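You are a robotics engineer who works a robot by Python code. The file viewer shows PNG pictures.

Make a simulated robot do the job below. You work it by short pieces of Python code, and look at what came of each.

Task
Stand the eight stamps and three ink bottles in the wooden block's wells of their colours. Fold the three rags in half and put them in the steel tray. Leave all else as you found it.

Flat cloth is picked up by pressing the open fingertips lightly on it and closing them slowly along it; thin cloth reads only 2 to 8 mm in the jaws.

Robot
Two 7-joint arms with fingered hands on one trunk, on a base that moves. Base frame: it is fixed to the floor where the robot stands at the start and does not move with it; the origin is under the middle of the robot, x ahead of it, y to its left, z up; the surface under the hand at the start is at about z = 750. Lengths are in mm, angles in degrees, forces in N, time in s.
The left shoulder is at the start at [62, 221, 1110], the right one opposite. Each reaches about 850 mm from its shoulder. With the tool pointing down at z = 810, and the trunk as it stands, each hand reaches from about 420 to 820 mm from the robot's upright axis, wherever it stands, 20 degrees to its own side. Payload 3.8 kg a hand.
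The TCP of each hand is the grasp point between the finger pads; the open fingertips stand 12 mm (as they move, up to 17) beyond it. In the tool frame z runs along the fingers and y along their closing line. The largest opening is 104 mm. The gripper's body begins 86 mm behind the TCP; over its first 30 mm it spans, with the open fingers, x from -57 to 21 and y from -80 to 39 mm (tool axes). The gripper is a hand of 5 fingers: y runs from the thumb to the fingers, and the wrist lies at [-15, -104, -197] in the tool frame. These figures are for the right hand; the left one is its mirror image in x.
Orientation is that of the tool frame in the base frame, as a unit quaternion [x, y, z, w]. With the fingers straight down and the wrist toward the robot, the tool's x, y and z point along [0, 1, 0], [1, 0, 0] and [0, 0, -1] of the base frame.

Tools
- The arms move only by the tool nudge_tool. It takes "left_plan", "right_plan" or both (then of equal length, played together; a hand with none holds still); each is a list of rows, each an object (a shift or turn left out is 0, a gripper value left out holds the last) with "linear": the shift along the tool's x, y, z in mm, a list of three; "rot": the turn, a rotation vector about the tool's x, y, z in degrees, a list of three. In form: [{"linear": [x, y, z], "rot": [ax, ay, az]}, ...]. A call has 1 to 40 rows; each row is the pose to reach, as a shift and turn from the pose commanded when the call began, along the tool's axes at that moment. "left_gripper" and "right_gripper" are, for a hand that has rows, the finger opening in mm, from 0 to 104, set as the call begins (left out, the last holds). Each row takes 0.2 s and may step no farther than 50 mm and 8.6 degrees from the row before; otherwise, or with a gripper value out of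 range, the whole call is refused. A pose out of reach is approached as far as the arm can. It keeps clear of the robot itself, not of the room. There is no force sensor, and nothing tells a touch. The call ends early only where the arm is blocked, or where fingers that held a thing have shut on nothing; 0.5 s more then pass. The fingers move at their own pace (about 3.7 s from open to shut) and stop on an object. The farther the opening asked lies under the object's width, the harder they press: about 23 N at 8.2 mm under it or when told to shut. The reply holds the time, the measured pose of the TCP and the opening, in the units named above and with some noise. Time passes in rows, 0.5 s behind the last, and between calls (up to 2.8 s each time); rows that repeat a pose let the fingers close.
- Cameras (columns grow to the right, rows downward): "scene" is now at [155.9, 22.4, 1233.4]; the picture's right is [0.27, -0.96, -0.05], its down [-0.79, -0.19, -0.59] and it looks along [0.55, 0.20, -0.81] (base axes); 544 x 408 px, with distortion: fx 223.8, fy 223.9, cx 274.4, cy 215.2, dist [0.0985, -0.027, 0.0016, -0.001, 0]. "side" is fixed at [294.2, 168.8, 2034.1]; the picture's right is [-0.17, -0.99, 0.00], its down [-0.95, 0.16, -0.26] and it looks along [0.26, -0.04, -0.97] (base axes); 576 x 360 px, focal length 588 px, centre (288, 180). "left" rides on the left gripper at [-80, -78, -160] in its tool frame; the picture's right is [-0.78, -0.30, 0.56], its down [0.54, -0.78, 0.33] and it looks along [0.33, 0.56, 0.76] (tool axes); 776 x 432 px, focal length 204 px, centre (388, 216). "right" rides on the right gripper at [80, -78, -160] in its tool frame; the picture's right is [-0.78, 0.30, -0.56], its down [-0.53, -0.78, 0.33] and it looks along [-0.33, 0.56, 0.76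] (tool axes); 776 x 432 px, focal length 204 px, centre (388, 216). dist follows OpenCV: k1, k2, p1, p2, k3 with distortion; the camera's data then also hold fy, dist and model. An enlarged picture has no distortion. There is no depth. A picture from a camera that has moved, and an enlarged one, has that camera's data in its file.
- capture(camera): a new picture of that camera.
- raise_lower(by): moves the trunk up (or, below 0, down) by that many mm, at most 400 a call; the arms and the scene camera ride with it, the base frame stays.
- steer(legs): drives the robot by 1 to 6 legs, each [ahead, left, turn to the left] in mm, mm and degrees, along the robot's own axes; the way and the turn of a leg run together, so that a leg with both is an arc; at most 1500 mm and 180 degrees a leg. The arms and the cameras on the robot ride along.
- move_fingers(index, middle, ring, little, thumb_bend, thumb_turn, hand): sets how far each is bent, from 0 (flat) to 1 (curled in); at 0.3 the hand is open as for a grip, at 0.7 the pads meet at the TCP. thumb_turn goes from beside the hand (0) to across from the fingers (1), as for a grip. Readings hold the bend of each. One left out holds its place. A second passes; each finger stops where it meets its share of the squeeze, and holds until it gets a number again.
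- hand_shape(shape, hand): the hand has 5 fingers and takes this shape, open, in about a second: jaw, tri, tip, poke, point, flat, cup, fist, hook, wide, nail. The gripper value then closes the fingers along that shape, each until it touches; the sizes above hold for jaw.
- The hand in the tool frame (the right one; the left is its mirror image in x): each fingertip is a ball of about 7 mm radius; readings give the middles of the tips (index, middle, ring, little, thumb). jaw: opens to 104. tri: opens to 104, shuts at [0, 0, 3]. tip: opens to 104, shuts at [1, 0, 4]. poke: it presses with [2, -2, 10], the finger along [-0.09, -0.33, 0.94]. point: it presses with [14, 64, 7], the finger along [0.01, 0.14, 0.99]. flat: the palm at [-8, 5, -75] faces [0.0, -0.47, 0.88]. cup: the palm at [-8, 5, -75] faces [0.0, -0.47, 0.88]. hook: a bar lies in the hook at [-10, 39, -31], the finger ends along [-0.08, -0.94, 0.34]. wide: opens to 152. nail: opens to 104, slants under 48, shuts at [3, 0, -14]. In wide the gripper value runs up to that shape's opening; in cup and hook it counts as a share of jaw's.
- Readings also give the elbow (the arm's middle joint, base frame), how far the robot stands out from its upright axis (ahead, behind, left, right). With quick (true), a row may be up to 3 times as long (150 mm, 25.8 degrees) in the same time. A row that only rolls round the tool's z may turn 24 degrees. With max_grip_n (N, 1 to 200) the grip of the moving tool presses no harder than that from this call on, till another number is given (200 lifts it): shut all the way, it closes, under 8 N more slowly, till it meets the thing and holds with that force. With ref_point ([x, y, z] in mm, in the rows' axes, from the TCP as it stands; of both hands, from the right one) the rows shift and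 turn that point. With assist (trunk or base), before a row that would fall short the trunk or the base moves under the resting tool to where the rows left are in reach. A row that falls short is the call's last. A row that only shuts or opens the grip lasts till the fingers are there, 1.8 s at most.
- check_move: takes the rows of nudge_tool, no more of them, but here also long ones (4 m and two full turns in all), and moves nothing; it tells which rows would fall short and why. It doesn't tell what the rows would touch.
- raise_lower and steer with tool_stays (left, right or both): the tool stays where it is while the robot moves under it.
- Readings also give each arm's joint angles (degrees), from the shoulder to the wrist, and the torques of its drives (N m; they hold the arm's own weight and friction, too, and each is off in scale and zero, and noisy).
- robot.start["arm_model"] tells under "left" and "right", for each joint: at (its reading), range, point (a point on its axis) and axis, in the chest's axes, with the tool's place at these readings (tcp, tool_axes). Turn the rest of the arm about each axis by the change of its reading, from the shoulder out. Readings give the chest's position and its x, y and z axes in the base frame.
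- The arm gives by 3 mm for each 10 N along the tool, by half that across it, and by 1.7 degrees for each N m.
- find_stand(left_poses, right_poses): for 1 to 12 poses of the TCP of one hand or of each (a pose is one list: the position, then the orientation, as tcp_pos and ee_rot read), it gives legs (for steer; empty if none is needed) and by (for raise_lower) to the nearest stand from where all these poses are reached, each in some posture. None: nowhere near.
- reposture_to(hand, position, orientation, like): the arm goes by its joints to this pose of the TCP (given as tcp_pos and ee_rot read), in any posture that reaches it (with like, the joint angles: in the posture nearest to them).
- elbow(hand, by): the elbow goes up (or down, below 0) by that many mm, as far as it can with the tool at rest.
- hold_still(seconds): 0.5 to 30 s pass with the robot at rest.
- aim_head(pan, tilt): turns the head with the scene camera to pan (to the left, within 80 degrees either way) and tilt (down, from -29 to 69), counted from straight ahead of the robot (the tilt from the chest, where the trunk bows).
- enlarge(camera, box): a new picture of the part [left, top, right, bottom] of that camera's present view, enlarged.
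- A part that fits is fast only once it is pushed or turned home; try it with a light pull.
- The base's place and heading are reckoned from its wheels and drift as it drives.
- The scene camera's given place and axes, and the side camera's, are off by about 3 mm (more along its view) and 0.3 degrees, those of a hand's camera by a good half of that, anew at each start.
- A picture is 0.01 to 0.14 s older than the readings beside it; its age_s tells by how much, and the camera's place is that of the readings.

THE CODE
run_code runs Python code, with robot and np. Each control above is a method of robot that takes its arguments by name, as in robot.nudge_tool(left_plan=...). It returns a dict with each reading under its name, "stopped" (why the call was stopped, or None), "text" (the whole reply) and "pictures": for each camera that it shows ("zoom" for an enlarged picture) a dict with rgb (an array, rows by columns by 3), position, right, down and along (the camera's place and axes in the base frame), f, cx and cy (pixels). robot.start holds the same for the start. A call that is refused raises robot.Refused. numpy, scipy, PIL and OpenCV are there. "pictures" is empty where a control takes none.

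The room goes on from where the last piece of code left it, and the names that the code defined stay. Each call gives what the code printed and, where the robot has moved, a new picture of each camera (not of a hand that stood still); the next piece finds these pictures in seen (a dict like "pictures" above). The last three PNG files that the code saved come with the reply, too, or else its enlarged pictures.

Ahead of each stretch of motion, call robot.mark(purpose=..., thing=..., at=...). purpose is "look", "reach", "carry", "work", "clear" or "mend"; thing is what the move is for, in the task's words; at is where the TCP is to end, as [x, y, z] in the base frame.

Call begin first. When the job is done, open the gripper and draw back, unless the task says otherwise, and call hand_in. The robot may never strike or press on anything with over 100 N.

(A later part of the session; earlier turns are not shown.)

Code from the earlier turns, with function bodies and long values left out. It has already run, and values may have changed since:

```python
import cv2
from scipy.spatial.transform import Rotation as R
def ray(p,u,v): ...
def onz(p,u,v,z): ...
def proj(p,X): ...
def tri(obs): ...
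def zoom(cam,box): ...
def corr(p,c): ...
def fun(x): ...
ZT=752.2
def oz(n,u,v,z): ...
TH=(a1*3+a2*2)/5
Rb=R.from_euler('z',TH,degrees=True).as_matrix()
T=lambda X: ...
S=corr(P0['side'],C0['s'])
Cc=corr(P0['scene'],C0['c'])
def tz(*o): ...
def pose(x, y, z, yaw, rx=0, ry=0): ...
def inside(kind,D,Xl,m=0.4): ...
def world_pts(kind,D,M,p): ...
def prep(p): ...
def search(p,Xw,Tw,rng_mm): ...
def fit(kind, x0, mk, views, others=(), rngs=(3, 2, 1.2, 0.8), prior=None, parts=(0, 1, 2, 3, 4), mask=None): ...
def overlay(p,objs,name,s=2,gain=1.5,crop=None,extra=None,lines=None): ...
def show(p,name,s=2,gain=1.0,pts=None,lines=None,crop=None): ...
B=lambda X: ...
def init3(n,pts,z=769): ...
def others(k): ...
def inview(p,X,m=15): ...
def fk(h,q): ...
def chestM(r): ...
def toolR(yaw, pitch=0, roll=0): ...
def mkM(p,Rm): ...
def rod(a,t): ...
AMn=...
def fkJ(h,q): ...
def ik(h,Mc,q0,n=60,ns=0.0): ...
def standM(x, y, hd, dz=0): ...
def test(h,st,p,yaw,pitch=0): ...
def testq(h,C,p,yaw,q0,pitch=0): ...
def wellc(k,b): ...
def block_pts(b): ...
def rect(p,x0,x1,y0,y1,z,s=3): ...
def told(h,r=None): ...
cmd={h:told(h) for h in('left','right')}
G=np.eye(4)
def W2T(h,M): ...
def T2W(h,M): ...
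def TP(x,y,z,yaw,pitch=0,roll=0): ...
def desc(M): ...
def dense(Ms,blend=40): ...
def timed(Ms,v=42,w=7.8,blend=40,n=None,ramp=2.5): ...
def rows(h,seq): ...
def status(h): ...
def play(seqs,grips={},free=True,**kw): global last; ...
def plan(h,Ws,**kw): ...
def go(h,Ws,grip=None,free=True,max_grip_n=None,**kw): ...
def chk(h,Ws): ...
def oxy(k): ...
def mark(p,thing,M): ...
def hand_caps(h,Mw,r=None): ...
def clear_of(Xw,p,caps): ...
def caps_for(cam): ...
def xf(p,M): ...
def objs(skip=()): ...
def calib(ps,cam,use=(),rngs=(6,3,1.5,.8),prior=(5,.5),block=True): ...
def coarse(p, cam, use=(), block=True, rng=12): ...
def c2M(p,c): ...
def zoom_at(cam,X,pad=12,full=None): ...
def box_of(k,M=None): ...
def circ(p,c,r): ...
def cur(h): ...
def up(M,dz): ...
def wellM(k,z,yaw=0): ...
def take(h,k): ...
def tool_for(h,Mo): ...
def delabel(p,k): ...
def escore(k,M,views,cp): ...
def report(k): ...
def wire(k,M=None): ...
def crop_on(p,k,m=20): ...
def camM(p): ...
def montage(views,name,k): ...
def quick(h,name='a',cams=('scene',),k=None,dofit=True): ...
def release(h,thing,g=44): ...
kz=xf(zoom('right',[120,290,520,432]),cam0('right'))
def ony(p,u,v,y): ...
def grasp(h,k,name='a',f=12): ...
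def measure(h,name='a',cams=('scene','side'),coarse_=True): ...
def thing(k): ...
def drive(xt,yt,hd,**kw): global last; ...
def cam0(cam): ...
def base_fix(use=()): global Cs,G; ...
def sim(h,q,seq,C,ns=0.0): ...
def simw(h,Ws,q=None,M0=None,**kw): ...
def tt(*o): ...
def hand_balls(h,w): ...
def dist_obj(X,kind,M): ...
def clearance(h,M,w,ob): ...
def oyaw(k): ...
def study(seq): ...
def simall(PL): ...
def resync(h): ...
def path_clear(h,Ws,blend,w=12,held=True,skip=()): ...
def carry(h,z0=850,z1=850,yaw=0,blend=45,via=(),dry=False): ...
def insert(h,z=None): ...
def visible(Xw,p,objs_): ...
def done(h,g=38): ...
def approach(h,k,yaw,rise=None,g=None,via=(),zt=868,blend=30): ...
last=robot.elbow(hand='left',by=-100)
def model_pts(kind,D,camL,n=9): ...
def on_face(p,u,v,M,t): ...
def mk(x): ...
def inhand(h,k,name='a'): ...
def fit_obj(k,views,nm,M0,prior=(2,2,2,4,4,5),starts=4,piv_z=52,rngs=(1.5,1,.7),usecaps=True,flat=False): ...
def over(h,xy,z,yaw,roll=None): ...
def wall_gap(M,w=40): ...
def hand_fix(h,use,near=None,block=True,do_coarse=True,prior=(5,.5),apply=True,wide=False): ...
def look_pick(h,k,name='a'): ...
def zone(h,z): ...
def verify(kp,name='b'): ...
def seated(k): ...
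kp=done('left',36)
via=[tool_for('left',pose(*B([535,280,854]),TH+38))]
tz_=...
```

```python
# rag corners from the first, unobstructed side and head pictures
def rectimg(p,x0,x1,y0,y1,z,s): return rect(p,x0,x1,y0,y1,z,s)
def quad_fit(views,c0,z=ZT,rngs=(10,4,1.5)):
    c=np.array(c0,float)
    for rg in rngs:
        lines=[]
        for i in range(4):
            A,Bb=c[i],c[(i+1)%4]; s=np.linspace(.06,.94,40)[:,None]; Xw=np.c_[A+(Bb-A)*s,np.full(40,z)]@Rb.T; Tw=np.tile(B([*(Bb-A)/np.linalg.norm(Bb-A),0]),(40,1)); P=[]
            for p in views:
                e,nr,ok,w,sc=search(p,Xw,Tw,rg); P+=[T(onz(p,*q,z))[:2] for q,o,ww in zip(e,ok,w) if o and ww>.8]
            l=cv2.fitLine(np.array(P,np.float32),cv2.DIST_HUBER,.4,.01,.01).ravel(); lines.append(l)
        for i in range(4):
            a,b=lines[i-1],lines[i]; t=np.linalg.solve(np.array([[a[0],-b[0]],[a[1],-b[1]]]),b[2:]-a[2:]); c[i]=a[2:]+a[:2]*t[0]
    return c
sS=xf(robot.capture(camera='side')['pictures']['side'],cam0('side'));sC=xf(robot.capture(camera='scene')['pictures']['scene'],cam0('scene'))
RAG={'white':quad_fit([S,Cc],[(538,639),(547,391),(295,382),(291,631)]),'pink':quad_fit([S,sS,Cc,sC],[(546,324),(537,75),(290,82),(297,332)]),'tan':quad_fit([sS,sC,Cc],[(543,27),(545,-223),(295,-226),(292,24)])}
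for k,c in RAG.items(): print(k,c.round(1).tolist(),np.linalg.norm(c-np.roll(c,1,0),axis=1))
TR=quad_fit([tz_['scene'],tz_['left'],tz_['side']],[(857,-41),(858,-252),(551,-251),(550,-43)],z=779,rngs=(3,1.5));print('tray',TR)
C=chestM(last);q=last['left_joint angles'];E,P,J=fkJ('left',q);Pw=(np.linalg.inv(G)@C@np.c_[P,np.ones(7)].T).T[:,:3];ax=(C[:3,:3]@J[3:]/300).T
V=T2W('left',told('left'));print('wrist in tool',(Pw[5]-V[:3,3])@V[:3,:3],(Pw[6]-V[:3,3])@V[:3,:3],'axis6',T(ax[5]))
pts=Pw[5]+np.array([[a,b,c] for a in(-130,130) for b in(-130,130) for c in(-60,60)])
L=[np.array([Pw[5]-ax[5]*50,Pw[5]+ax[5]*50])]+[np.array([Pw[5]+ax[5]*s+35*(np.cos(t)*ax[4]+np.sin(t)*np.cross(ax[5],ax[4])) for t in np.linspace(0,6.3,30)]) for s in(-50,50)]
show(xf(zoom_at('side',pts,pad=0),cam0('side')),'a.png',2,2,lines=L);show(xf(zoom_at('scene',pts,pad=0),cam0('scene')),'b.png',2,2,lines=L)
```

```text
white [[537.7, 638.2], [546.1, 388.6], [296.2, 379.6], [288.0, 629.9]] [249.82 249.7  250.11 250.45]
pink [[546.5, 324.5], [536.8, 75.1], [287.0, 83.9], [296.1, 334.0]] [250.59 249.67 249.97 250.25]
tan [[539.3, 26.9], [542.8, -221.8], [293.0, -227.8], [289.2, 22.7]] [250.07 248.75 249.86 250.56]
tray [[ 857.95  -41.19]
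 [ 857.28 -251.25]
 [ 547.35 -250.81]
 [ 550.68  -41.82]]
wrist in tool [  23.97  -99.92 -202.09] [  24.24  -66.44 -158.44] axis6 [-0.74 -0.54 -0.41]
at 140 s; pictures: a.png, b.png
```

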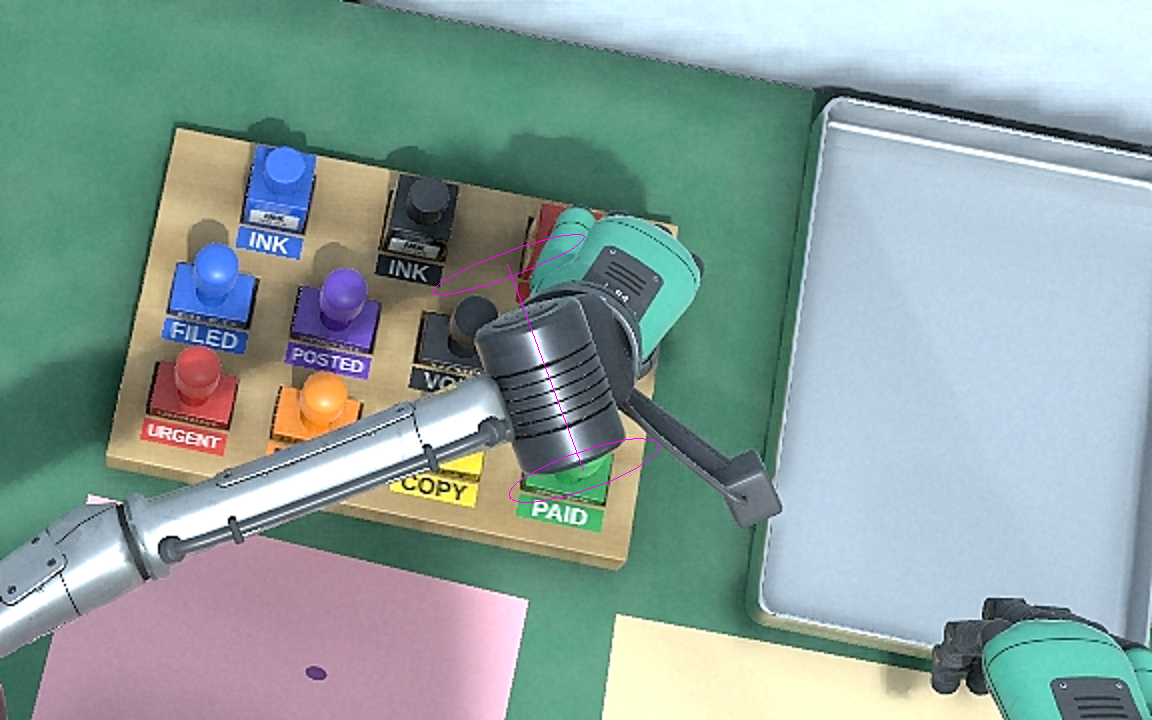

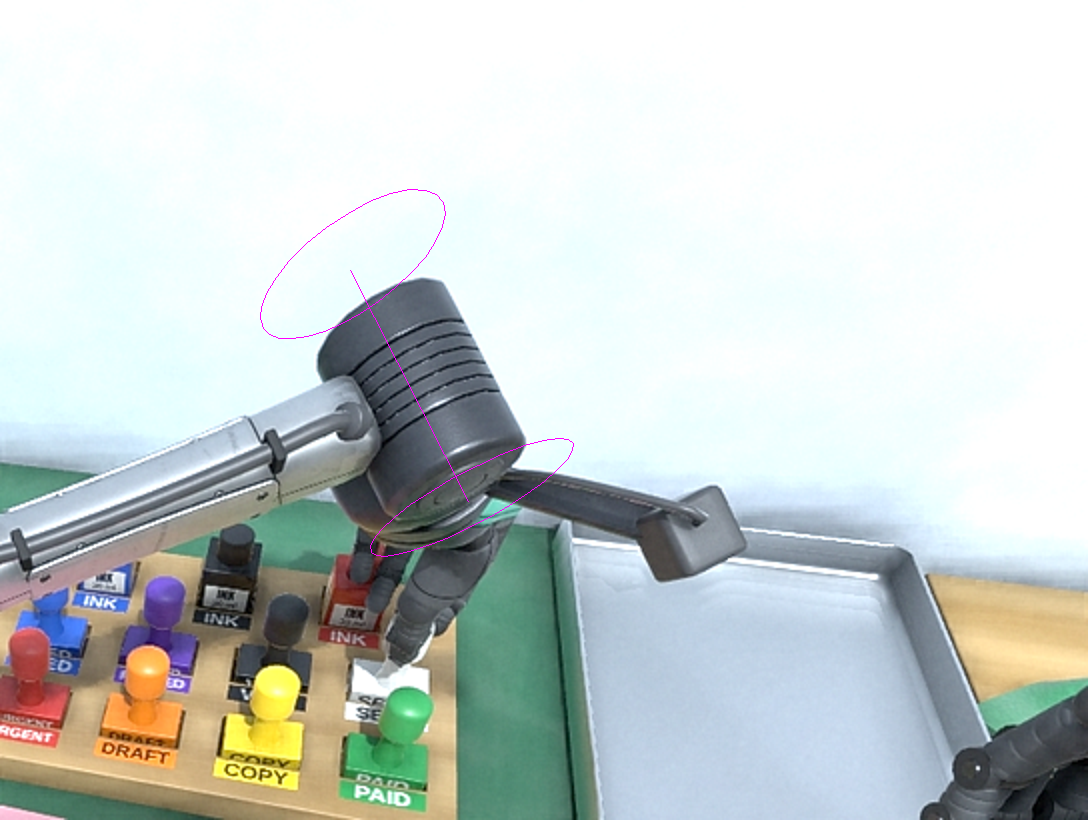

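```python
PC={'left':np.array([2.5,0,3.]),'right':np.array([-1.0,-1,3.5])}   # pinch point in the (visual) tool frame
def PT(h,x,y,z,yaw,roll=0,pitch=0):   # table frame; (x,y,z) is the pinch point between the tip centres
    M=TP(x,y,z,yaw,pitch,roll); M[:3,3]-=M[:3,:3]@PC[h]; return M
def tM(M): return mkM(T(M[:3,3]),Rb.T@M[:3,:3])
def ikst(h,st,M,q0,ns=0.3):
    C=standM(*st);q,e,mg,P=ik(h,np.linalg.inv(C)@tM(M),q0,50,ns);Pw=P@C[:3,:3].T+C[:3,3];return q,e,mg,Pw[3]
sL=[55,35,-35,90,60,-70,-50];sR=[55,35,-35,90,60,-70,-50]
def ev(st,items):
    s=f'{st}'
    for nm,h,M in items:
        q,e,mg,el=ikst(h,st,M,sL); s+=f' | {nm} '+(f'm{mg:.0f} e{q[3]:.0f} w{q[5]:.0f} y{el[1]:.0f}' if e<2 else 'X')
    print(s)
for roll in(12,22):
  print('roll',roll)
  items=[('Lhi','left',PT('left',795,-50,900,-90,roll)),('Llo','left',PT('left',795,-195,770,-90,roll)),('Rhi','right',PT('right',600,-50,900,90)),('Rlo','right',PT('right',600,-195,770,90))]
  for st in[(75,0,0),(75,-150,0),(55,60,-15),(55,0,-15),(55,-60,-15),(40,100,-30),(40,30,-30),(40,-40,-30)]: ev(st,items)
print('tan/pink')
items=[('tL','left',PT('left',508,-98,760,-90,12)),('tR','right',PT('right',318,-102,760,90)),('pL','left',PT('left',510,200,760,-92,8)),('pR','right',PT('right',318,208,760,88)),('pLup','left',PT('left',510,200,910,-92,8)),('tRup','right',PT('right',380,-102,910,90))]
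for st in[(75,0,0),(55,60,-15),(55,0,-15),(55,-60,-15),(40,100,-30),(40,30,-30),(40,-40,-30)]: ev(st,items)
print('white')
items=[('wL','left',PT('left',514,512,760,-88,8)),('wR','right',PT('right',320,506,760,92)),('wLup','left',PT('left',514,480,910,-88,8)),('wRup','right',PT('right',320,470,910,92))]
for st in[(63,149,0),(50,200,0),(50,250,0),(0,250,0),(50,200,15),(20,250,15),(50,150,20)]: ev(st,items)
```

```text
roll 12
(75, 0, 0) | Lhi X | Llo X | Rhi m38 e91 w-77 y-370 | Rlo m39 e84 w-76 y-418
(75, -150, 0) | Lhi m9 e11 w-79 y65 | Llo X | Rhi m37 e78 w-72 y-411 | Rlo m44 e85 w-71 y-499
(55, 60, -15) | Lhi m9 e11 w-70 y163 | Llo X | Rhi m33 e66 w-82 y-292 | Rlo m31 e52 w-84 y-319
(55, 0, -15) | Lhi m35 e37 w-74 y183 | Llo X | Rhi m32 e64 w-79 y-319 | Rlo m35 e57 w-80 y-364
(55, -60, -15) | Lhi m38 e45 w-77 y170 | Llo X | Rhi m24 e59 w-76 y-339 | Rlo m37 e59 w-77 y-401
(40, 100, -30) | Lhi m43 e46 w-72 y231 | Llo X | Rhi X | Rlo X
(40, 30, -30) | Lhi m41 e57 w-74 y222 | Llo X | Rhi X | Rlo X
(40, -40, -30) | Lhi m39 e63 w-76 y202 | Llo m30 e32 w-62 y61 | Rhi X | Rlo X
roll 22
(75, 0, 0) | Lhi m20 e29 w-63 y183 | Llo X | Rhi m38 e91 w-77 y-370 | Rlo m39 e84 w-76 y-418
(75, -150, 0) | Lhi m40 e48 w-72 y140 | Llo X | Rhi m37 e78 w-72 y-411 | Rlo m44 e85 w-71 y-499
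(55, 60, -15) | Lhi m37 e47 w-64 y234 | Llo X | Rhi m33 e66 w-82 y-292 | Rlo m31 e52 w-84 y-319
(55, 0, -15) | Lhi m46 e57 w-67 y223 | Llo X | Rhi m32 e64 w-79 y-319 | Rlo m35 e57 w-80 y-364
(55, -60, -15) | Lhi m46 e62 w-69 y205 | Llo m22 e24 w-51 y55 | Rhi m24 e59 w-76 y-339 | Rlo m37 e59 w-77 y-401
(40, 100, -30) | Lhi m49 e62 w-66 y262 | Llo X | Rhi X | Rlo X
(40, 30, -30) | Lhi m48 e71 w-67 y250 | Llo m30 e32 w-50 y98 | Rhi X | Rlo X
(40, -40, -30) | Lhi m47 e75 w-68 y228 | Llo m49 e52 w-55 y102 | Rhi X | Rlo X
tan/pink
(75, 0, 0) | tL m40 e104 w-63 y302 | tR X | pL m32 e112 w-66 y471 | pR m28 e111 w-70 y-217 | pLup m25 e119 w-76 y489 | tRup m1 e143 w-72 y-482
(55, 60, -15) | tL m38 e106 w-64 y317 | tR m13 e131 w-68 y-420 | pL m23 e121 w-52 y525 | pR m27 e109 w-68 y-211 | pLup m16 e128 w-71 y530 | tRup m18 e126 w-77 y-429
(55, 0, -15) | tL m30 e114 w-63 y311 | tR m12 e132 w-68 y-457 | pL m26 e118 w-66 y459 | pR m16 e98 w-67 y-215 | pLup m19 e125 w-81 y471 | tRup m17 e127 w-75 y-464
(55, -60, -15) | tL m24 e120 w-61 y301 | tR m14 e130 w-69 y-484 | pL m31 e113 w-75 y392 | pR m4 e85 w-65 y-217 | pLup m24 e120 w-88 y411 | tRup m19 e125 w-72 y-490
(40, 100, -30) | tL m33 e111 w-63 y326 | tR m29 e115 w-74 y-366 | pL m16 e128 w-71 y492 | pR m21 e102 w-68 y-190 | pLup m9 e135 w-83 y513 | tRup m34 e108 w-81 y-374
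(40, 30, -30) | tL m23 e121 w-60 y324 | tR m27 e117 w-71 y-413 | pL m20 e124 w-79 y416 | pR m8 e92 w-68 y-195 | pLup m13 e131 w-90 y446 | tRup m34 e110 w-77 y-420
(40, -40, -30) | tL m17 e127 w-53 y318 | tR m28 e116 w-70 y-451 | pL m27 e117 w-85 y349 | pR X | pLup m19 e124 w-96 y379 | tRup m35 e109 w-74 y-455
white
(63, 149, 0) | wL m41 e95 w-74 y639 | wR m0 e72 w-56 y72 | wLup m34 e106 w-81 y657 | wRup m6 e89 w-60 y45
(50, 200, 0) | wL m44 e98 w-71 y683 | wR m10 e85 w-61 y75 | wLup m35 e109 w-79 y698 | wRup m16 e100 w-63 y47
(50, 250, 0) | wL m41 e103 w-68 y726 | wR m20 e97 w-65 y77 | wLup m31 e113 w-77 y739 | wRup m25 e111 w-66 y50
(0, 250, 0) | wL m43 e91 w-72 y705 | wR m20 e89 w-61 y78 | wLup m36 e101 w-79 y719 | wRup m26 e103 w-66 y44
(50, 200, 15) | wL m39 e85 w-76 y663 | wR m25 e97 w-65 y79 | wLup m33 e95 w-82 y683 | wRup m32 e112 w-69 y65
(20, 250, 15) | wL m41 e81 w-74 y689 | wR m35 e105 w-66 y79 | wLup m35 e90 w-80 y707 | wRup m25 e119 w-70 y59
(50, 150, 20) | wL m35 e72 w-80 y609 | wR m22 e89 w-62 y79 | wLup m30 e84 w-85 y632 | wRup m29 e105 w-68 y66
at 140 s; pictures: none, as the robot has not moved
```

```python
def p7(h,M):
    Q=W2T(h,M);return [float(a) for a in Q[:3,3]]+[float(a) for a in R.from_matrix(Q[:3,:3]).as_quat()]
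for x in(850,900,960,1020,1100):
    r=robot.check_move(left_plan=rows('left',[W2T('left',TP(x,300,790,0))]));print(x,r['text'][:330].split('left fingertips')[0])
r=robot.find_stand(left_poses=[p7('left',PT('left',795,-50,900,-90,12)),p7('left',PT('left',795,-195,770,-90,12))],right_poses=[p7('right',PT('right',600,-50,900,90)),p7('right',PT('right',600,-195,770,90))]);print(r['text'])
```

```text
850 left hand would fall short: row 1 (row 1: the arm is stretched; short by 29.0 mm and 2.0 degrees; the last pose is in reach with the trunk moved by -150.0 mm; with assist the robot looks for a place from which the rows are in reach)

900 left hand would fall short: row 1 (row 1: the arm is stretched; short by 104.0 mm and 7.0 degrees; the last pose is in reach with the trunk moved by -150.0 mm; with assist the robot looks for a place from which the rows are in reach)

960 left hand would fall short: row 1 (row 1: the arm is stretched; short by 180.0 mm and 10.0 degrees; no clear posture reaches the last pose from here; it does with the base 100.0 mm ahead and 0.0 to the left and the trunk moved by -150.0; with assist the robot looks for a place from which the rows are in reach)

1020 left hand would fall short: row 1 (row 1: the arm is stretched; short by 248.0 mm and 12.0 degrees; no clear posture reaches the last pose from here; it does with the base 200.0 mm ahead and 0.0 to the left and the trunk moved by -150.0; with assist the robot looks for a place from which the rows are in reach)

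1100 left hand would fall short: row 1 (row 1: the arm is stretched; short by 333.0 mm and 15.0 degrees; no clear posture reaches the last pose from here; it does with the base 300.0 mm ahead and 0.0 to the left and the trunk moved by -150.0; with assist the robot looks for a place from which the rows are in reach)

legs: [[75.0, -75.0, 0.0], [0.0, 0.0, -15.0]]
by: -100.0
at 140 s; pictures: scene, side
```

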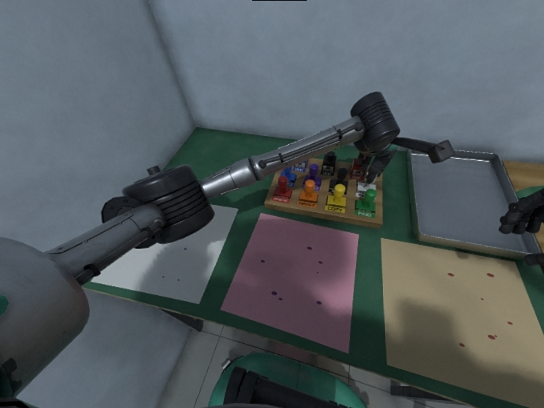

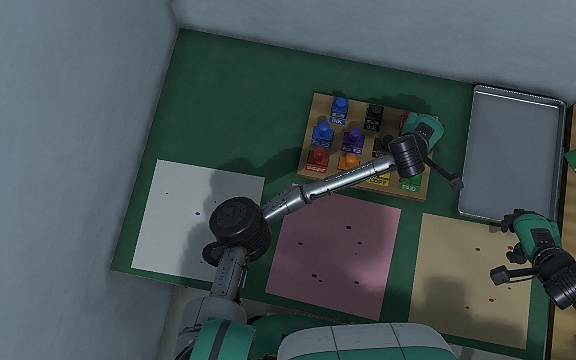

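```python
import re
for x in(830,860,875,890,905,920,935,950):
    r=robot.check_move(left_plan=rows('left',[W2T('left',TP(x,356,790,0))]));print(x,r['text'].split('left fingertips')[0][:260].replace('; with assist the robot looks for a place from which the rows are in reach','').strip())
zc=xf(zoom('scene',[330,330,544,408]),cam0('scene'));show(zc,'a.png',2.2,2.5)
zr=xf(robot.capture(camera='right')['pictures']['right'],cam0('right'));show(zr,'b.png',2,2.5)
show(kz,'c.png',2,1.5,lines=[np.array([B([x,y,0]),B([x,y,700])]) for x,y in((314,-231),(314,-330))])
```

```text
830 every row is in reach
860 left hand would fall short: row 1 (row 1: the arm is stretched; short by 43.0 mm and 3.0 degrees; the last pose is in reach with the trunk moved by -150.0 mm)
875 left hand would fall short: row 1 (row 1: the arm is stretched; short by 67.0 mm and 4.0 degrees; the last pose is in reach with the trunk moved by -100.0 mm)
890 left hand would fall short: row 1 (row 1: the arm is stretched; short by 90.0 mm and 6.0 degrees; the last pose is in reach with the trunk moved by -100.0 mm)
905 left hand would fall short: row 1 (row 1: the arm is stretched; short by 113.0 mm and 7.0 degrees; the last pose is in reach with the trunk moved by -150.0 mm)
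920 left hand would fall short: row 1 (row 1: the arm is stretched; short by 134.0 mm and 8.0 degrees; no clear posture reaches the last pose from here; it does with the base 100.0 mm ahead and 0.0 to the left and the trunk moved by -150.0; with assist the robot l
935 left hand would fall short: row 1 (row 1: the arm is stretched; short by 155.0 mm and 8.0 degrees; no clear posture reaches the last pose from here; it does with the base 100.0 mm ahead and 0.0 to the left and the trunk moved by -150.0; with assist the robot l
950 left hand would fall short: row 1 (row 1: the arm is stretched; short by 174.0 mm and 9.0 degrees; no clear posture reaches the last pose from here; it does with the base 100.0 mm ahead and 0.0 to the left and the trunk moved by -150.0; with assist the robot l
at 140 s; pictures: scene, side, a.png, b.png, c.png
```

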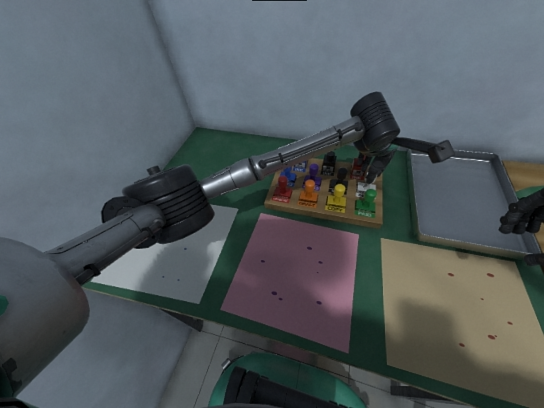

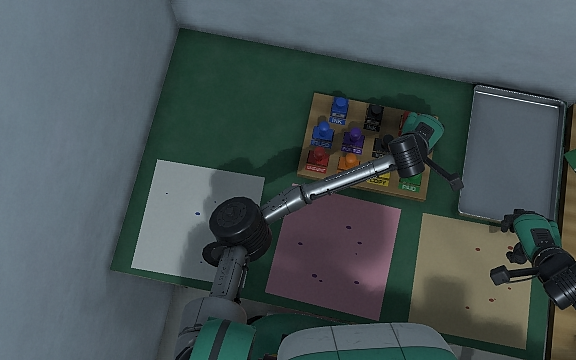

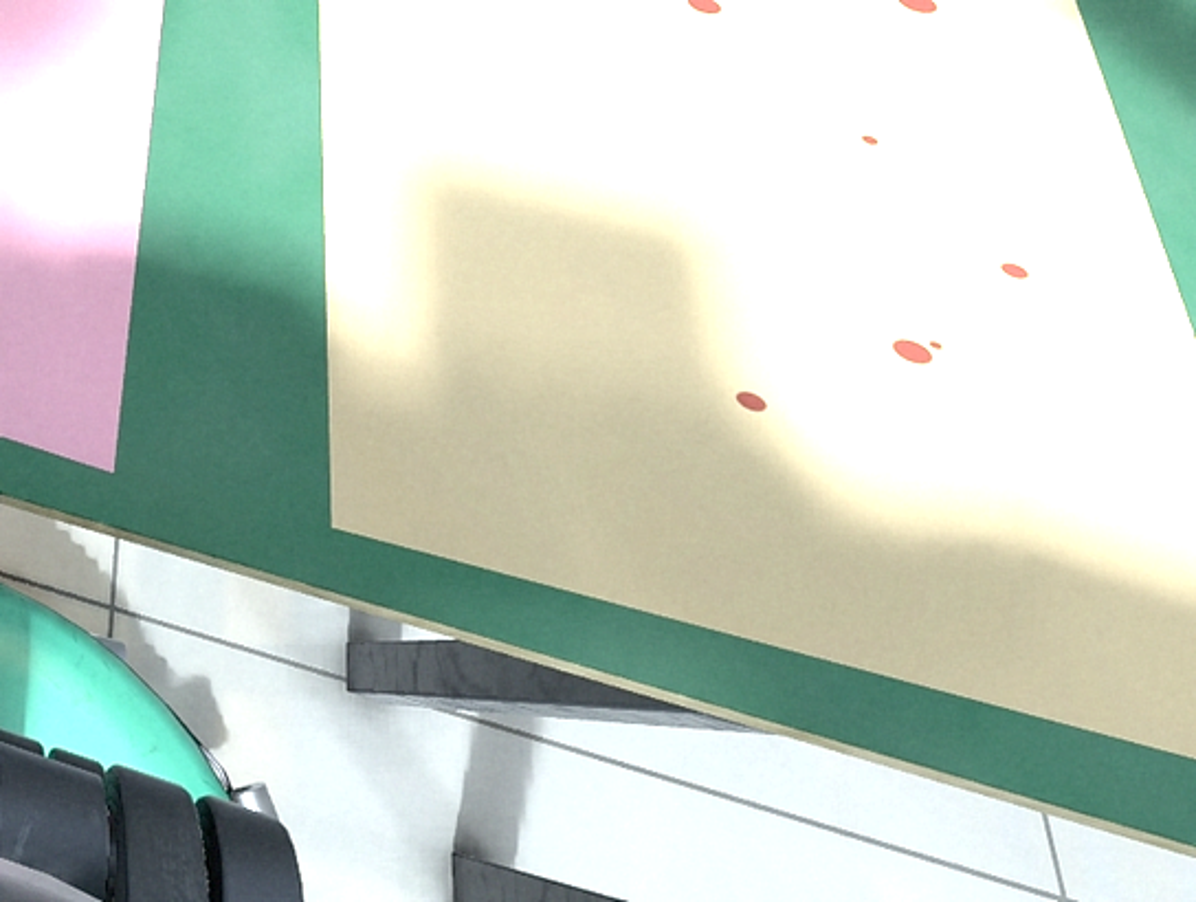

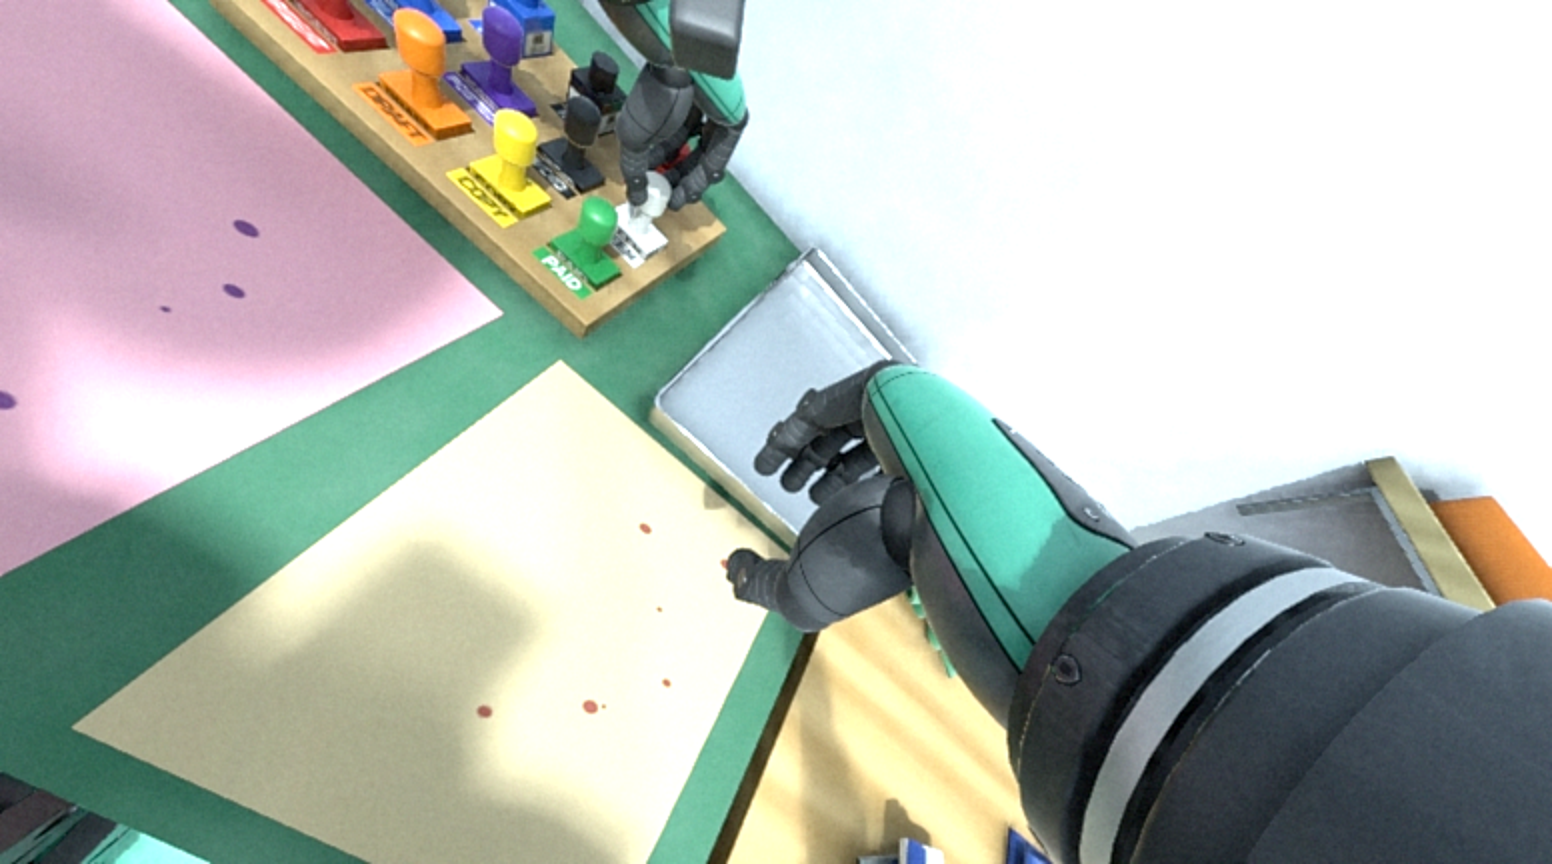

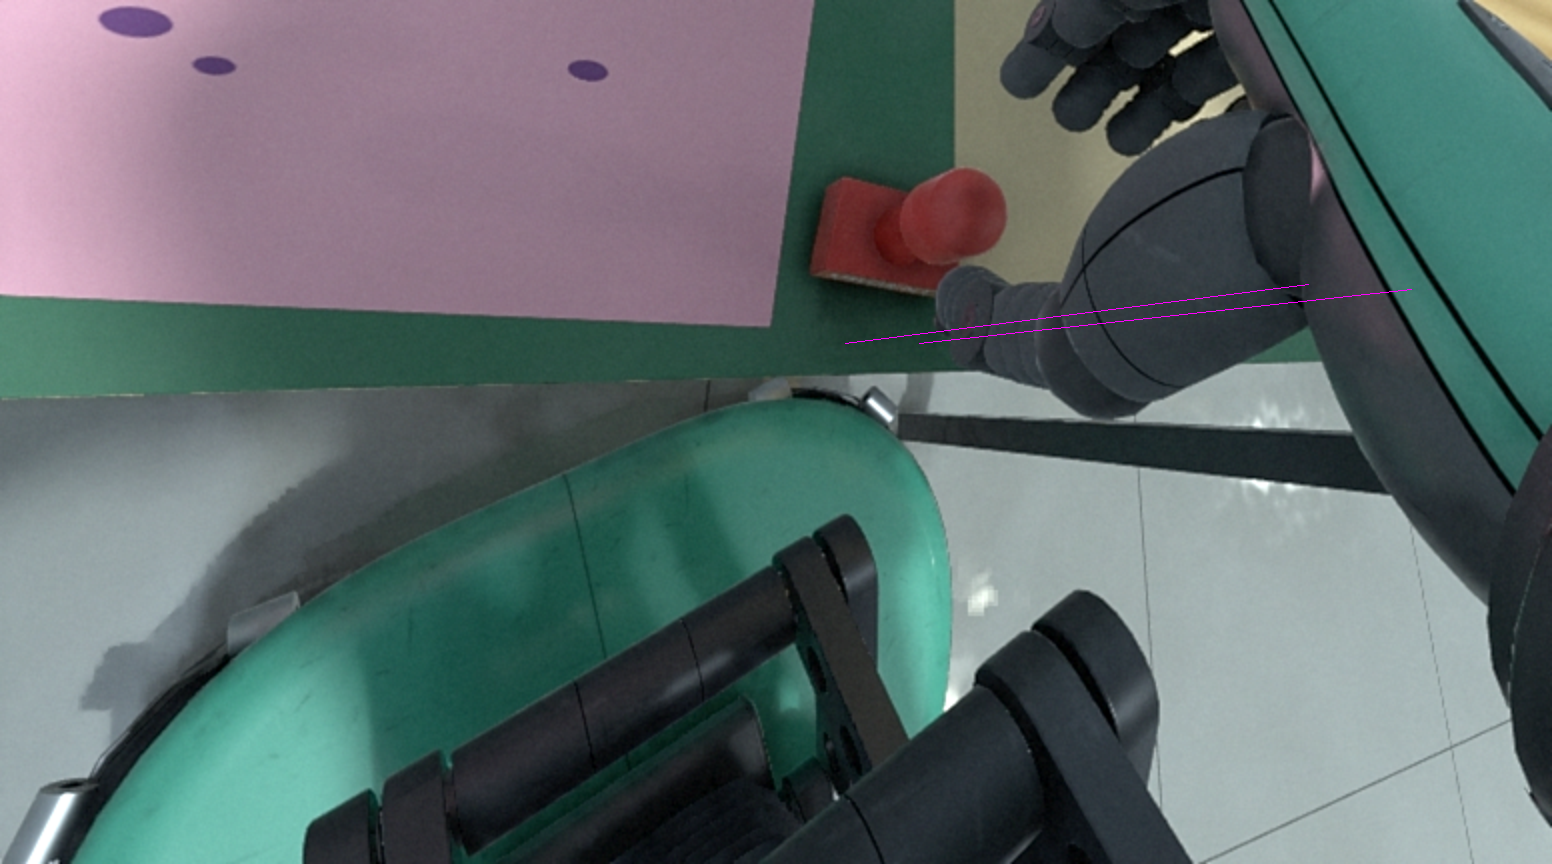

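```python
print('green leg',[T(onz(zc,u/2.2,v/2.2,0)) for u,v in[(348,642),(348,690)]])
print('wood leg',T(onz(zc,454/2.2,853/2.2,0)),[T(onz(kz,u/2,v/2,0)) for u,v in[(899,414),(899,440)]])
print('roller',T(onz(zc,255/2.2,798/2.2,165))-[63,149,0], 'front roller',T(onz(zc,118/2.2,648/2.2,165))-[63,149,0])
for nm,(u,v) in dict(r_rear=(880,405),r_front=(770,388),l_front=(262,620),l_rear=(45,815)).items(): print(nm,onz(kz,u/2,v/2,165)-[-3.5,-2.8,0])
print('body outline',[(onz(kz,u/2,v/2,280)-[-3.5,-2.8,0])[:2].round() for u,v in[(566,475),(700,415),(800,398),(870,420),(925,480),(950,580),(945,700)]])
print('tray rim near',[T(onz(tz_['left'],u/2,v/2,z)).round() for u,v,z in[(1300,535,779),(1500,305,779)]])
```

```text
green leg [array([ 331.62, -225.83,    0.  ]), array([ 303.08, -225.43,    0.  ])]
wood leg [ 230.88 -291.07    0.  ] [array([ 233.27, -304.9 ,    0.  ]), array([ 204.62, -306.22,    0.  ])]
roller [ 161.85 -268.13  165.  ] front roller [ 214.04 -185.36  165.  ]
r_rear [ 159.68 -281.1   165.  ]
r_front [ 219.3  -182.11  165.  ]
l_front [215.09 171.06 165.  ]
l_rear [164.17 268.78 165.  ]
body outline [array([234.,  -3.]), array([235., -95.]), array([ 215., -171.]), array([ 173., -223.]), array([ 107., -256.]), array([  25., -252.]), array([ -50., -220.])]
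tray rim near [array([ 549., -105.,  779.]), array([ 551., -161.,  779.])]
at 140 s; pictures: none, as the robot has not moved
```

```python
def standM(x,y,hd,dz=0):
    return pose(x,y,0,hd)@mkM([27-0.40*dz,2.8*0,1117+dz],R.from_euler('y',10.6-0.06*dz,degrees=True).as_matrix())
def base_gap(x,y,hd):
    pts=np.array([(303,-225),(303,-255),(332,-225),(204,-291),(233,-291),(204,-335)],float)-[x,y];pts=pts@R.from_euler('z',hd,degrees=True).as_matrix()[:2,:2]
    a=np.abs(pts);g=np.max([a[:,0]-292,a[:,1]-305,(a.sum(1)-437)/2**.5],0).min()
    hip=280-x-max(168*np.cos(np.radians(hd))+s*130*np.sin(np.radians(hd)) for s in(1,-1))
    return round(g),round(hip)
def wd(st,h,M):
    C=standM(*st);sh=(C@np.r_[AMn[h]['P'][1],1])[:3];w=tM(M)@np.r_[[15 if h=='left' else -15,-104,-197],1];return round(np.linalg.norm(w[:3]-sh))
for st in[(40,20,-27,0),(45,25,-22,0),(40,20,-25,-50),(40,20,-25,-100),(45,25,-20,-100),(50,40,-15,-100)]:
    print(st,base_gap(*st[:3]),'L',[wd(st,'left',PT('left',790,-175,768,-90,r)) for r in(12,18,24)],'R',[wd(st,'right',PT('right',595,-175,768,90,-r)) for r in(0,8,15)])
print(desc(PT('right',595,-175,768,90,-15)),desc(PT('left',595,-175,768,-90,15)))
```

```text
(40, 20, -27, 0) (37, 31) L [634, 617, 601] R [631, 604, 581]
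(45, 25, -22, 0) (41, 31) L [651, 634, 618] R [607, 580, 557]
(40, 20, -25, -50) (39, 33) L [613, 595, 578] R [595, 567, 544]
(40, 20, -25, -100) (39, 33) L [588, 570, 552] R [571, 543, 519]
(45, 25, -20, -100) (36, 33) L [605, 587, 570] R [545, 518, 494]
(50, 40, -15, -100) (47, 34) L [628, 610, 594] R [522, 494, 470]
[ 593.1 -174.   771.1   90.    15.     0. ] [ 591.8 -175.   770.3  -90.    15.    -0. ]
at 140 s; pictures: none, as the robot has not moved
```

```python
def rag_line(k,a=27,b=27):
    c=RAG[k];f=(c[0]+c[1])/2;n=(c[2]+c[3])/2;u=(f-n)/np.linalg.norm(f-n);return f-u*a,n+u*b,np.degrees(np.arctan2(u[1],u[0]))
def swivels(h,st,M):
    C=standM(*st);out=[];rs=np.random.RandomState(1)
    for q0 in([20,30,10,100,40,-80,-30],[50,35,-35,90,60,-70,-40],[80,60,-70,100,80,-60,-20],[40,10,0,90,40,-80,-50],[100,40,-90,100,100,-60,0]):
        q,e,mg,P=ik(h,np.linalg.inv(C)@tM(M),q0,50,0.02);Pw=P@C[:3,:3].T+C[:3,3]
        if e<2: out.append(f"{Pw[3].round().astype(int).tolist()}m{mg:.0f}")
    return ' '.join(out)
for k,sts in(('white',[(45,160,20,0),(45,160,20,-100),(20,160,25,-100),(0,190,15,-100)]),('pink',[(-30,60,0,-100),(0,20,0,-100),(-30,40,-10,-100)]),('tan',[(40,20,-23,-100),(0,20,-23,-100)])):
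    f,n,a=rag_line(k);print(k,f,n,a)
    for st in sts:
        ML=PT('left',*f,760,a-90,10);MR=PT('right',*n,760,a+90)
        C=standM(*st);cam=np.linalg.inv(C)@tM(MR)@[80,-78,-160,1]
        print(' ',st,base_gap(*st[:3]),wd(st,'left',ML),wd(st,'right',MR),'rcam in chest',cam[:3].round());print('    L',swivels('left',st,ML));print('    R',swivels('right',st,MR))
```

```text
white [514.94 512.44] [319.09 505.68] 1.9791132664825102
  (45, 160, 20, 0) (145, 33) 532 479 rcam in chest [ 279.  183. -145.]
    L [167, 563, 915]m21 [160, 596, 946]m30 [163, 630, 1004]m43 [172, 544, 904]m17 [167, 637, 1026]m48
    R [276, 95, 859]m12 [337, 82, 884]m19 [412, 82, 962]m24 [251, 103, 855]m8 [438, 98, 1035]m23
  (45, 160, 20, -100) (145, 33) 473 434 rcam in chest [226. 183. -30.]
    L [186, 607, 830]m14 [174, 637, 864]m23 [165, 671, 934]m38 [196, 584, 813]m8 [165, 677, 961]m43
    R [337, 130, 777]m9 [396, 116, 809]m16 [467, 106, 902]m24 [306, 137, 768]m6 [486, 111, 990]m24
  (20, 160, 25, -100) (164, 53) 515 422 rcam in chest [262. 148. -19.]
    L [181, 592, 845]m14 [172, 618, 871]m22 [163, 650, 929]m35 [189, 572, 831]m9 [162, 657, 954]m40
    R [333, 132, 773]m15 [391, 117, 806]m23 [464, 105, 903]m32 [299, 142, 763]m10 [482, 109, 991]m33
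  (0, 190, 15, -100) (174, 84) 484 440 rcam in chest [244. 166. -25.]
    L [185, 620, 831]m15 [176, 652, 865]m24 [168, 687, 934]m40 [194, 596, 815]m10 [169, 693, 962]m45
    R [302, 128, 782]m11 [354, 109, 814]m18 [420, 89, 904]m26 [274, 140, 773]m7 [438, 91, 986]m27
pink [514.68 200.78] [318.53 207.99] -2.1049410311582584
  (-30, 60, 0, -100) (105, 142) 424 370 rcam in chest [216.  74. -33.]
    L [232, 425, 803]m20 [234, 470, 847]m32 [241, 513, 936]m39 [231, 391, 783]m13 [244, 518, 969]m39
    R [229, -135, 757]m18 [278, -176, 795]m26 [341, -218, 895]m26 [201, -110, 746]m14 [361, -223, 978]m26
  (0, 20, 0, -100) (55, 112) 399 381 rcam in chest [187. 114. -42.]
    L [227, 415, 803]m19 [226, 463, 857]m33 [231, 500, 950]m33 [230, 380, 780]m12 [233, 504, 977]m33
    R [251, -143, 758]m17 [307, -179, 794]m24 [376, -215, 893]m28 [221, -123, 748]m12 [397, -217, 981]m28
  (-30, 40, -10, -100) (96, 122) 393 423 rcam in chest [197. 139. -39.]
    L [228, 422, 807]m21 [227, 480, 883]m31 [234, 505, 975]m31 [231, 386, 781]m13 [236, 505, 991]m31
    R [210, -141, 776]m11 [253, -178, 809]m17 [307, -218, 898]m24 [188, -122, 767]m8 [325, -225, 973]m25
tan [514.06 -98.  ] [ 318.14 -101.97] 1.1609372545425378
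  (40, 20, -23, -100) (41, 35) 323 288 rcam in chest [ 213. -107.  -34.]
    L [372, 240, 760]m15 [419, 295, 819]m15 [464, 333, 934]m15 [343, 202, 739]m15 [474, 334, 987]m15
    R [130, -374, 766]m8 [140, -422, 808]m8 [160, -479, 909]m8 [127, -360, 757]m8 [168, -489, 960]m8
  (0, 20, -23, -100) (56, 75) 357 328 rcam in chest [248. -91. -24.]
    L [348, 234, 768]m23 [388, 288, 824]m23 [428, 328, 935]m23 [323, 196, 748]m16 [436, 330, 985]m23
    R [118, -366, 772]m14 [126, -412, 811]m16 [143, -468, 908]m16 [115, -349, 762]m10 [150, -478, 957]m16
at 140 s; pictures: none, as the robot has not moved
```

```python
def stand_now():
    x0,y0,h0=last['robot x, y, heading'];return np.linalg.inv(G)@pose(x0,y0,0,h0)
def ride(M,st): return stand_now()@np.linalg.inv(pose(*B([st[0],st[1],0]),st[2]+TH))@M   # the pose now that becomes M after the drive
def sim2(h,Ws,st=None,q=None,M0=None,**kw):
    C=chestM(last); q=np.array(last[h+'_joint angles']) if q is None else q
    seq=timed([cmd[h] if M0 is None else W2T(h,M0)]+[W2T(h,M) for M in Ws],**kw); o=sim(h,q,seq,C)
    A=np.linalg.inv(G) if st is None else pose(*B([st[0],st[1],0]),st[2]+TH)@np.linalg.inv(stand_now())@np.linalg.inv(G)
    el=np.array([T(a[3][3]@A[:3,:3].T+A[:3,3]) for a in o]); wr=T(o[-1][3][5]@A[:3,:3].T+A[:3,3])
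    print('  ',h,'q',o[-1][0].round(),'maxerr',round(max(a[1] for a in o),1),'minmargin',round(min(a[2] for a in o)),'elbow',el[-1].round(),'ymax',el[:,1].max().round(),'zmin',el[:,2].min().round(),'wrist',wr.round())
    return o[-1][0]
f,n,a=rag_line('white')
for st in[(45,160,20),(35,130,25),(35,120,28),(20,140,25)]:
    print(st,base_gap(*st))
    HL=ride(PT('left',*f,885,a-90,10),st);HR=ride(PT('right',*n,885,a+90),st)
    q=sim2('left',[up(cur('left'),60),HL],st);sim2('left',[up(HL,-125)],st,q,HL)
    q=sim2('right',[HR],st);sim2('right',[up(HR,-125)],st,q,HR)
```

```text
(45, 160, 20) (145, 33)
   left q [ 73.  39. -48.  76.  99. -90. -82.] maxerr 0.1 minmargin 25 elbow [ 173.  626. 1014.] ymax 626.0 zmin 977.0 wrist [ 494.  627. 1089.]
   left q [ 63.  37. -52.  69.  95. -81. -93.] maxerr 0.1 minmargin 25 elbow [165. 610. 973.] ymax 626.0 zmin 973.0 wrist [494. 627. 964.]
   right q [ 98.   2. -92.  96.  71. -55.  28.] maxerr 0.1 minmargin 3 elbow [ 444.   96. 1093.] ymax 96.0 zmin 1093.0 wrist [ 335.  406. 1083.]
   right q [  87.    0. -102.   90.   59.  -44.   29.] maxerr 0.1 minmargin 23 elbow [ 431.  100. 1033.] ymax 100.0 zmin 1033.0 wrist [335. 406. 958.]
(35, 130, 25) (130, 38)
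   left q [ 79.  29. -51.  60.  97. -94. -90.] maxerr 0.1 minmargin 21 elbow [ 173.  577. 1028.] ymax 579.0 zmin 977.0 wrist [ 493.  628. 1089.]
   left q [  71.   25.  -53.   51.   94.  -85. -102.] maxerr 0.1 minmargin 22 elbow [172. 557. 987.] ymax 576.0 zmin 987.0 wrist [493. 628. 964.]
   right q [ 98.   3. -92.  92.  72. -55.  27.] maxerr 0.1 minmargin 4 elbow [ 441.   95. 1093.] ymax 95.0 zmin 1093.0 wrist [ 335.  406. 1083.]
   right q [  87.    1. -101.   85.   60.  -44.   28.] maxerr 0.1 minmargin 24 elbow [ 428.   99. 1034.] ymax 99.0 zmin 1034.0 wrist [335. 406. 958.]
(35, 120, 28) (125, 36)
   left q [ 82.  23. -52.  52.  96. -95. -94.] maxerr 0.1 minmargin 20 elbow [ 175.  555. 1038.] ymax 563.0 zmin 977.0 wrist [ 492.  628. 1089.]
   left q [  74.   19.  -54.   41.   93.  -86. -107.] maxerr 0.1 minmargin 21 elbow [179. 533. 997.] ymax 555.0 zmin 997.0 wrist [492. 628. 964.]
   right q [ 98.   5. -92.  92.  71. -55.  28.] maxerr 0.1 minmargin 4 elbow [ 447.   97. 1094.] ymax 97.0 zmin 1094.0 wrist [ 335.  406. 1083.]
   right q [  87.    3. -101.   86.   59.  -44.   30.] maxerr 0.1 minmargin 26 elbow [ 434.  101. 1034.] ymax 101.0 zmin 1034.0 wrist [335. 406. 958.]
(20, 140, 25) (145, 53)
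   left q [ 81.  25. -51.  55.  96. -93. -91.] maxerr 0.1 minmargin 22 elbow [ 173.  576. 1033.] ymax 580.0 zmin 977.0 wrist [ 493.  628. 1089.]
   left q [  72.   21.  -54.   46.   93.  -84. -103.] maxerr 0.1 minmargin 22 elbow [173. 555. 991.] ymax 575.0 zmin 991.0 wrist [493. 628. 964.]
   right q [ 98.   6. -92.  93.  73. -54.  25.] maxerr 0.1 minmargin 4 elbow [ 432.   92. 1094.] ymax 92.0 zmin 1094.0 wrist [ 335.  406. 1083.]
   right q [  87.    4. -101.   87.   61.  -43.   26.] maxerr 0.1 minmargin 27 elbow [ 419.   97. 1034.] ymax 97.0 zmin 1034.0 wrist [335. 406. 958.]
at 140 s; pictures: none, as the robot has not moved
```

```python
def hand_gap(ML,MR,wl=56,wr=56):
    def bs(h,M,w):
        sx=np.array([1 if h=='right' else -1,1,1,1])
        E=np.array([[-15,18,-88,24],[8,15,-88,18],[-38,12,-88,20],[-15,-15,-112,30],[-15,-45,-135,38],[-15,-75,-165,38],[-15,-104,-197,46],[84,-85,-169,26],[50,-72,-160,12]],float)*sx
        Bs=np.r_[hand_balls(h,w),E];return Bs[:,:3]@M[:3,:3].T+M[:3,3],Bs[:,3]
    a,ra=bs('left',ML,wl);b,rb=bs('right',MR,wr)
    return round((np.linalg.norm(a[:,None]-b[None],axis=2)-ra[:,None]-rb[None]).min())
def both(WL,WR,blend=40,**kw):
    a=plan('left',WL,blend=blend,**kw);b=plan('right',WR,blend=blend,**kw);n=max(len(a),len(b))
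    return {'left':plan('left',WL,blend=blend,n=n,**kw),'right':plan('right',WR,blend=blend,n=n,**kw)}
def gapseq(sq,wl=56,wr=56): return min(hand_gap(T2W('left',a),T2W('right',b),wl,wr) for a,b in zip(sq['left'],sq['right']))
def chk2(sq):
    r=robot.check_move(**{h+'_plan':rows(h,s) for h,s in sq.items()});t=r['text'];print('check:',' | '.join(l[:300] for l in t.split('\n') if 'fingertips' not in l));return 'short' not in t
stW=(35,125,26);f,n,a=rag_line('white')
HL=ride(PT('left',*f,885,a-75,12),stW);HR=ride(PT('right',*n,885,a+90),stW)
resync('right')
sq=both([up(cur('left'),62),HL],[HR],blend=35)
print(len(sq['left']),'gap',gapseq(sq,34,56),path_clear('left',[up(cur('left'),62),HL],35,w=34,held=False))
q=sim2('left',[up(cur('left'),62),HL],stW);sim2('left',[up(HL,-125)],stW,q,HL)
ok=chk2(sq)
```

```text
14 gap 24 ((np.float64(3.216756853875939), 'white', array([663.3,  64.8, 828.3])), 3, 46)
   left q [ 75.  34. -50.  71.  94. -83. -75.] maxerr 0.1 minmargin 32 elbow [ 140.  588. 1016.] ymax 588.0 zmin 977.0 wrist [ 460.  615. 1088.]
   left q [ 66.  31. -52.  64.  91. -73. -86.] maxerr 0.1 minmargin 33 elbow [134. 570. 973.] ymax 587.0 zmin 973.0 wrist [460. 615. 963.]
check: every row is in reach
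at 140 s; pictures: scene, side
```

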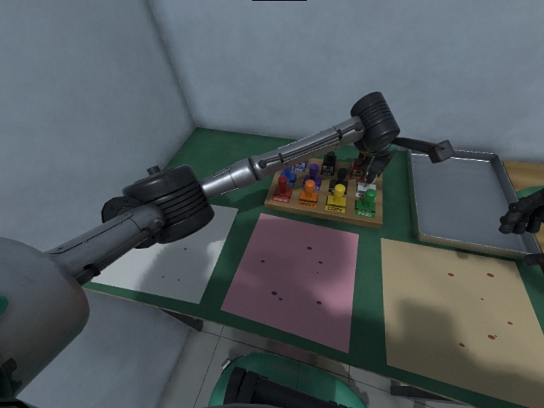

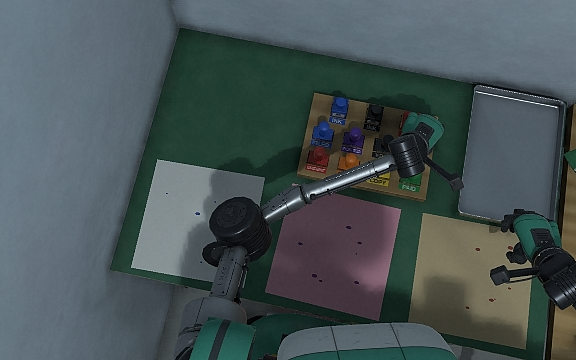

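```python
kp=done('left',34)
mark('reach','white rag',PT('left',*f,760,a-75,12))
play(sq,{'right':56})
verify(kp)
r=drive(35,113,25)
ps=base_fix()
for h in cmd: print(status(h))
```

```text
t 141.1 n 1 stopped None
left world [663.4  64.9 822.1 -22.4   1.6   0.4] grip 30.3 err [ 0.2  0.  -0.3] [ 0.3 -0.1 -0.2] q [71, 9, -64, 78, 32, -71, 38] elbow [385. 391. 974.]
t 144.4 n 14 stopped None
left world [665.  278.8 887.6 -99.6  12.1  -1.8] grip 30.3 err [ 0.1 -0.1  0.2] [ 0.1 -0.3  0.2] q [75, 34, -49, 72, 93, -83, -75] elbow [ 363.  515. 1015.]
right world [489.4 362.3 888.8  65.2  -0.   -0.1] grip 55.8 err [0.1 0.5 0.3] [-0.  0. -0.] q [97, 4, -91, 92, 71, -56, 27] elbow [ 413.  -59. 1090.]
scores [0.96, 0.95, 0.95, 0.95] x [-0.3  0.  -0.1 -0.1  0.2 -1.2] [36, 62]
white obj-well [ -0.4  -0.2 -10.2] yaw -1.2 tilt [0.2 0.2]
t 146.2 None stand [ 33.43 118.18] 25.771307275829834
base fix [-2.6  2.1  0.1] [-0.36 -0.01  0.11] 0.13 [157]
left world [513.1 502.3 887.6 -73.4  11.7   3.7] grip 30.3 err [0. 0. 0.] [0. 0. 0.] q [75, 34, -49, 72, 93, -83, -75] elbow [ 144.  577. 1015.]
right world [321.3 494.5 888.6  91.3   0.1   0.2] grip 55.8 err [0. 0. 0.] [0. 0. 0.] q [97, 4, -91, 92, 70, -55, 27] elbow [ 444.   82. 1090.]
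at 146 s; pictures: scene, right, left, side, b.png
```

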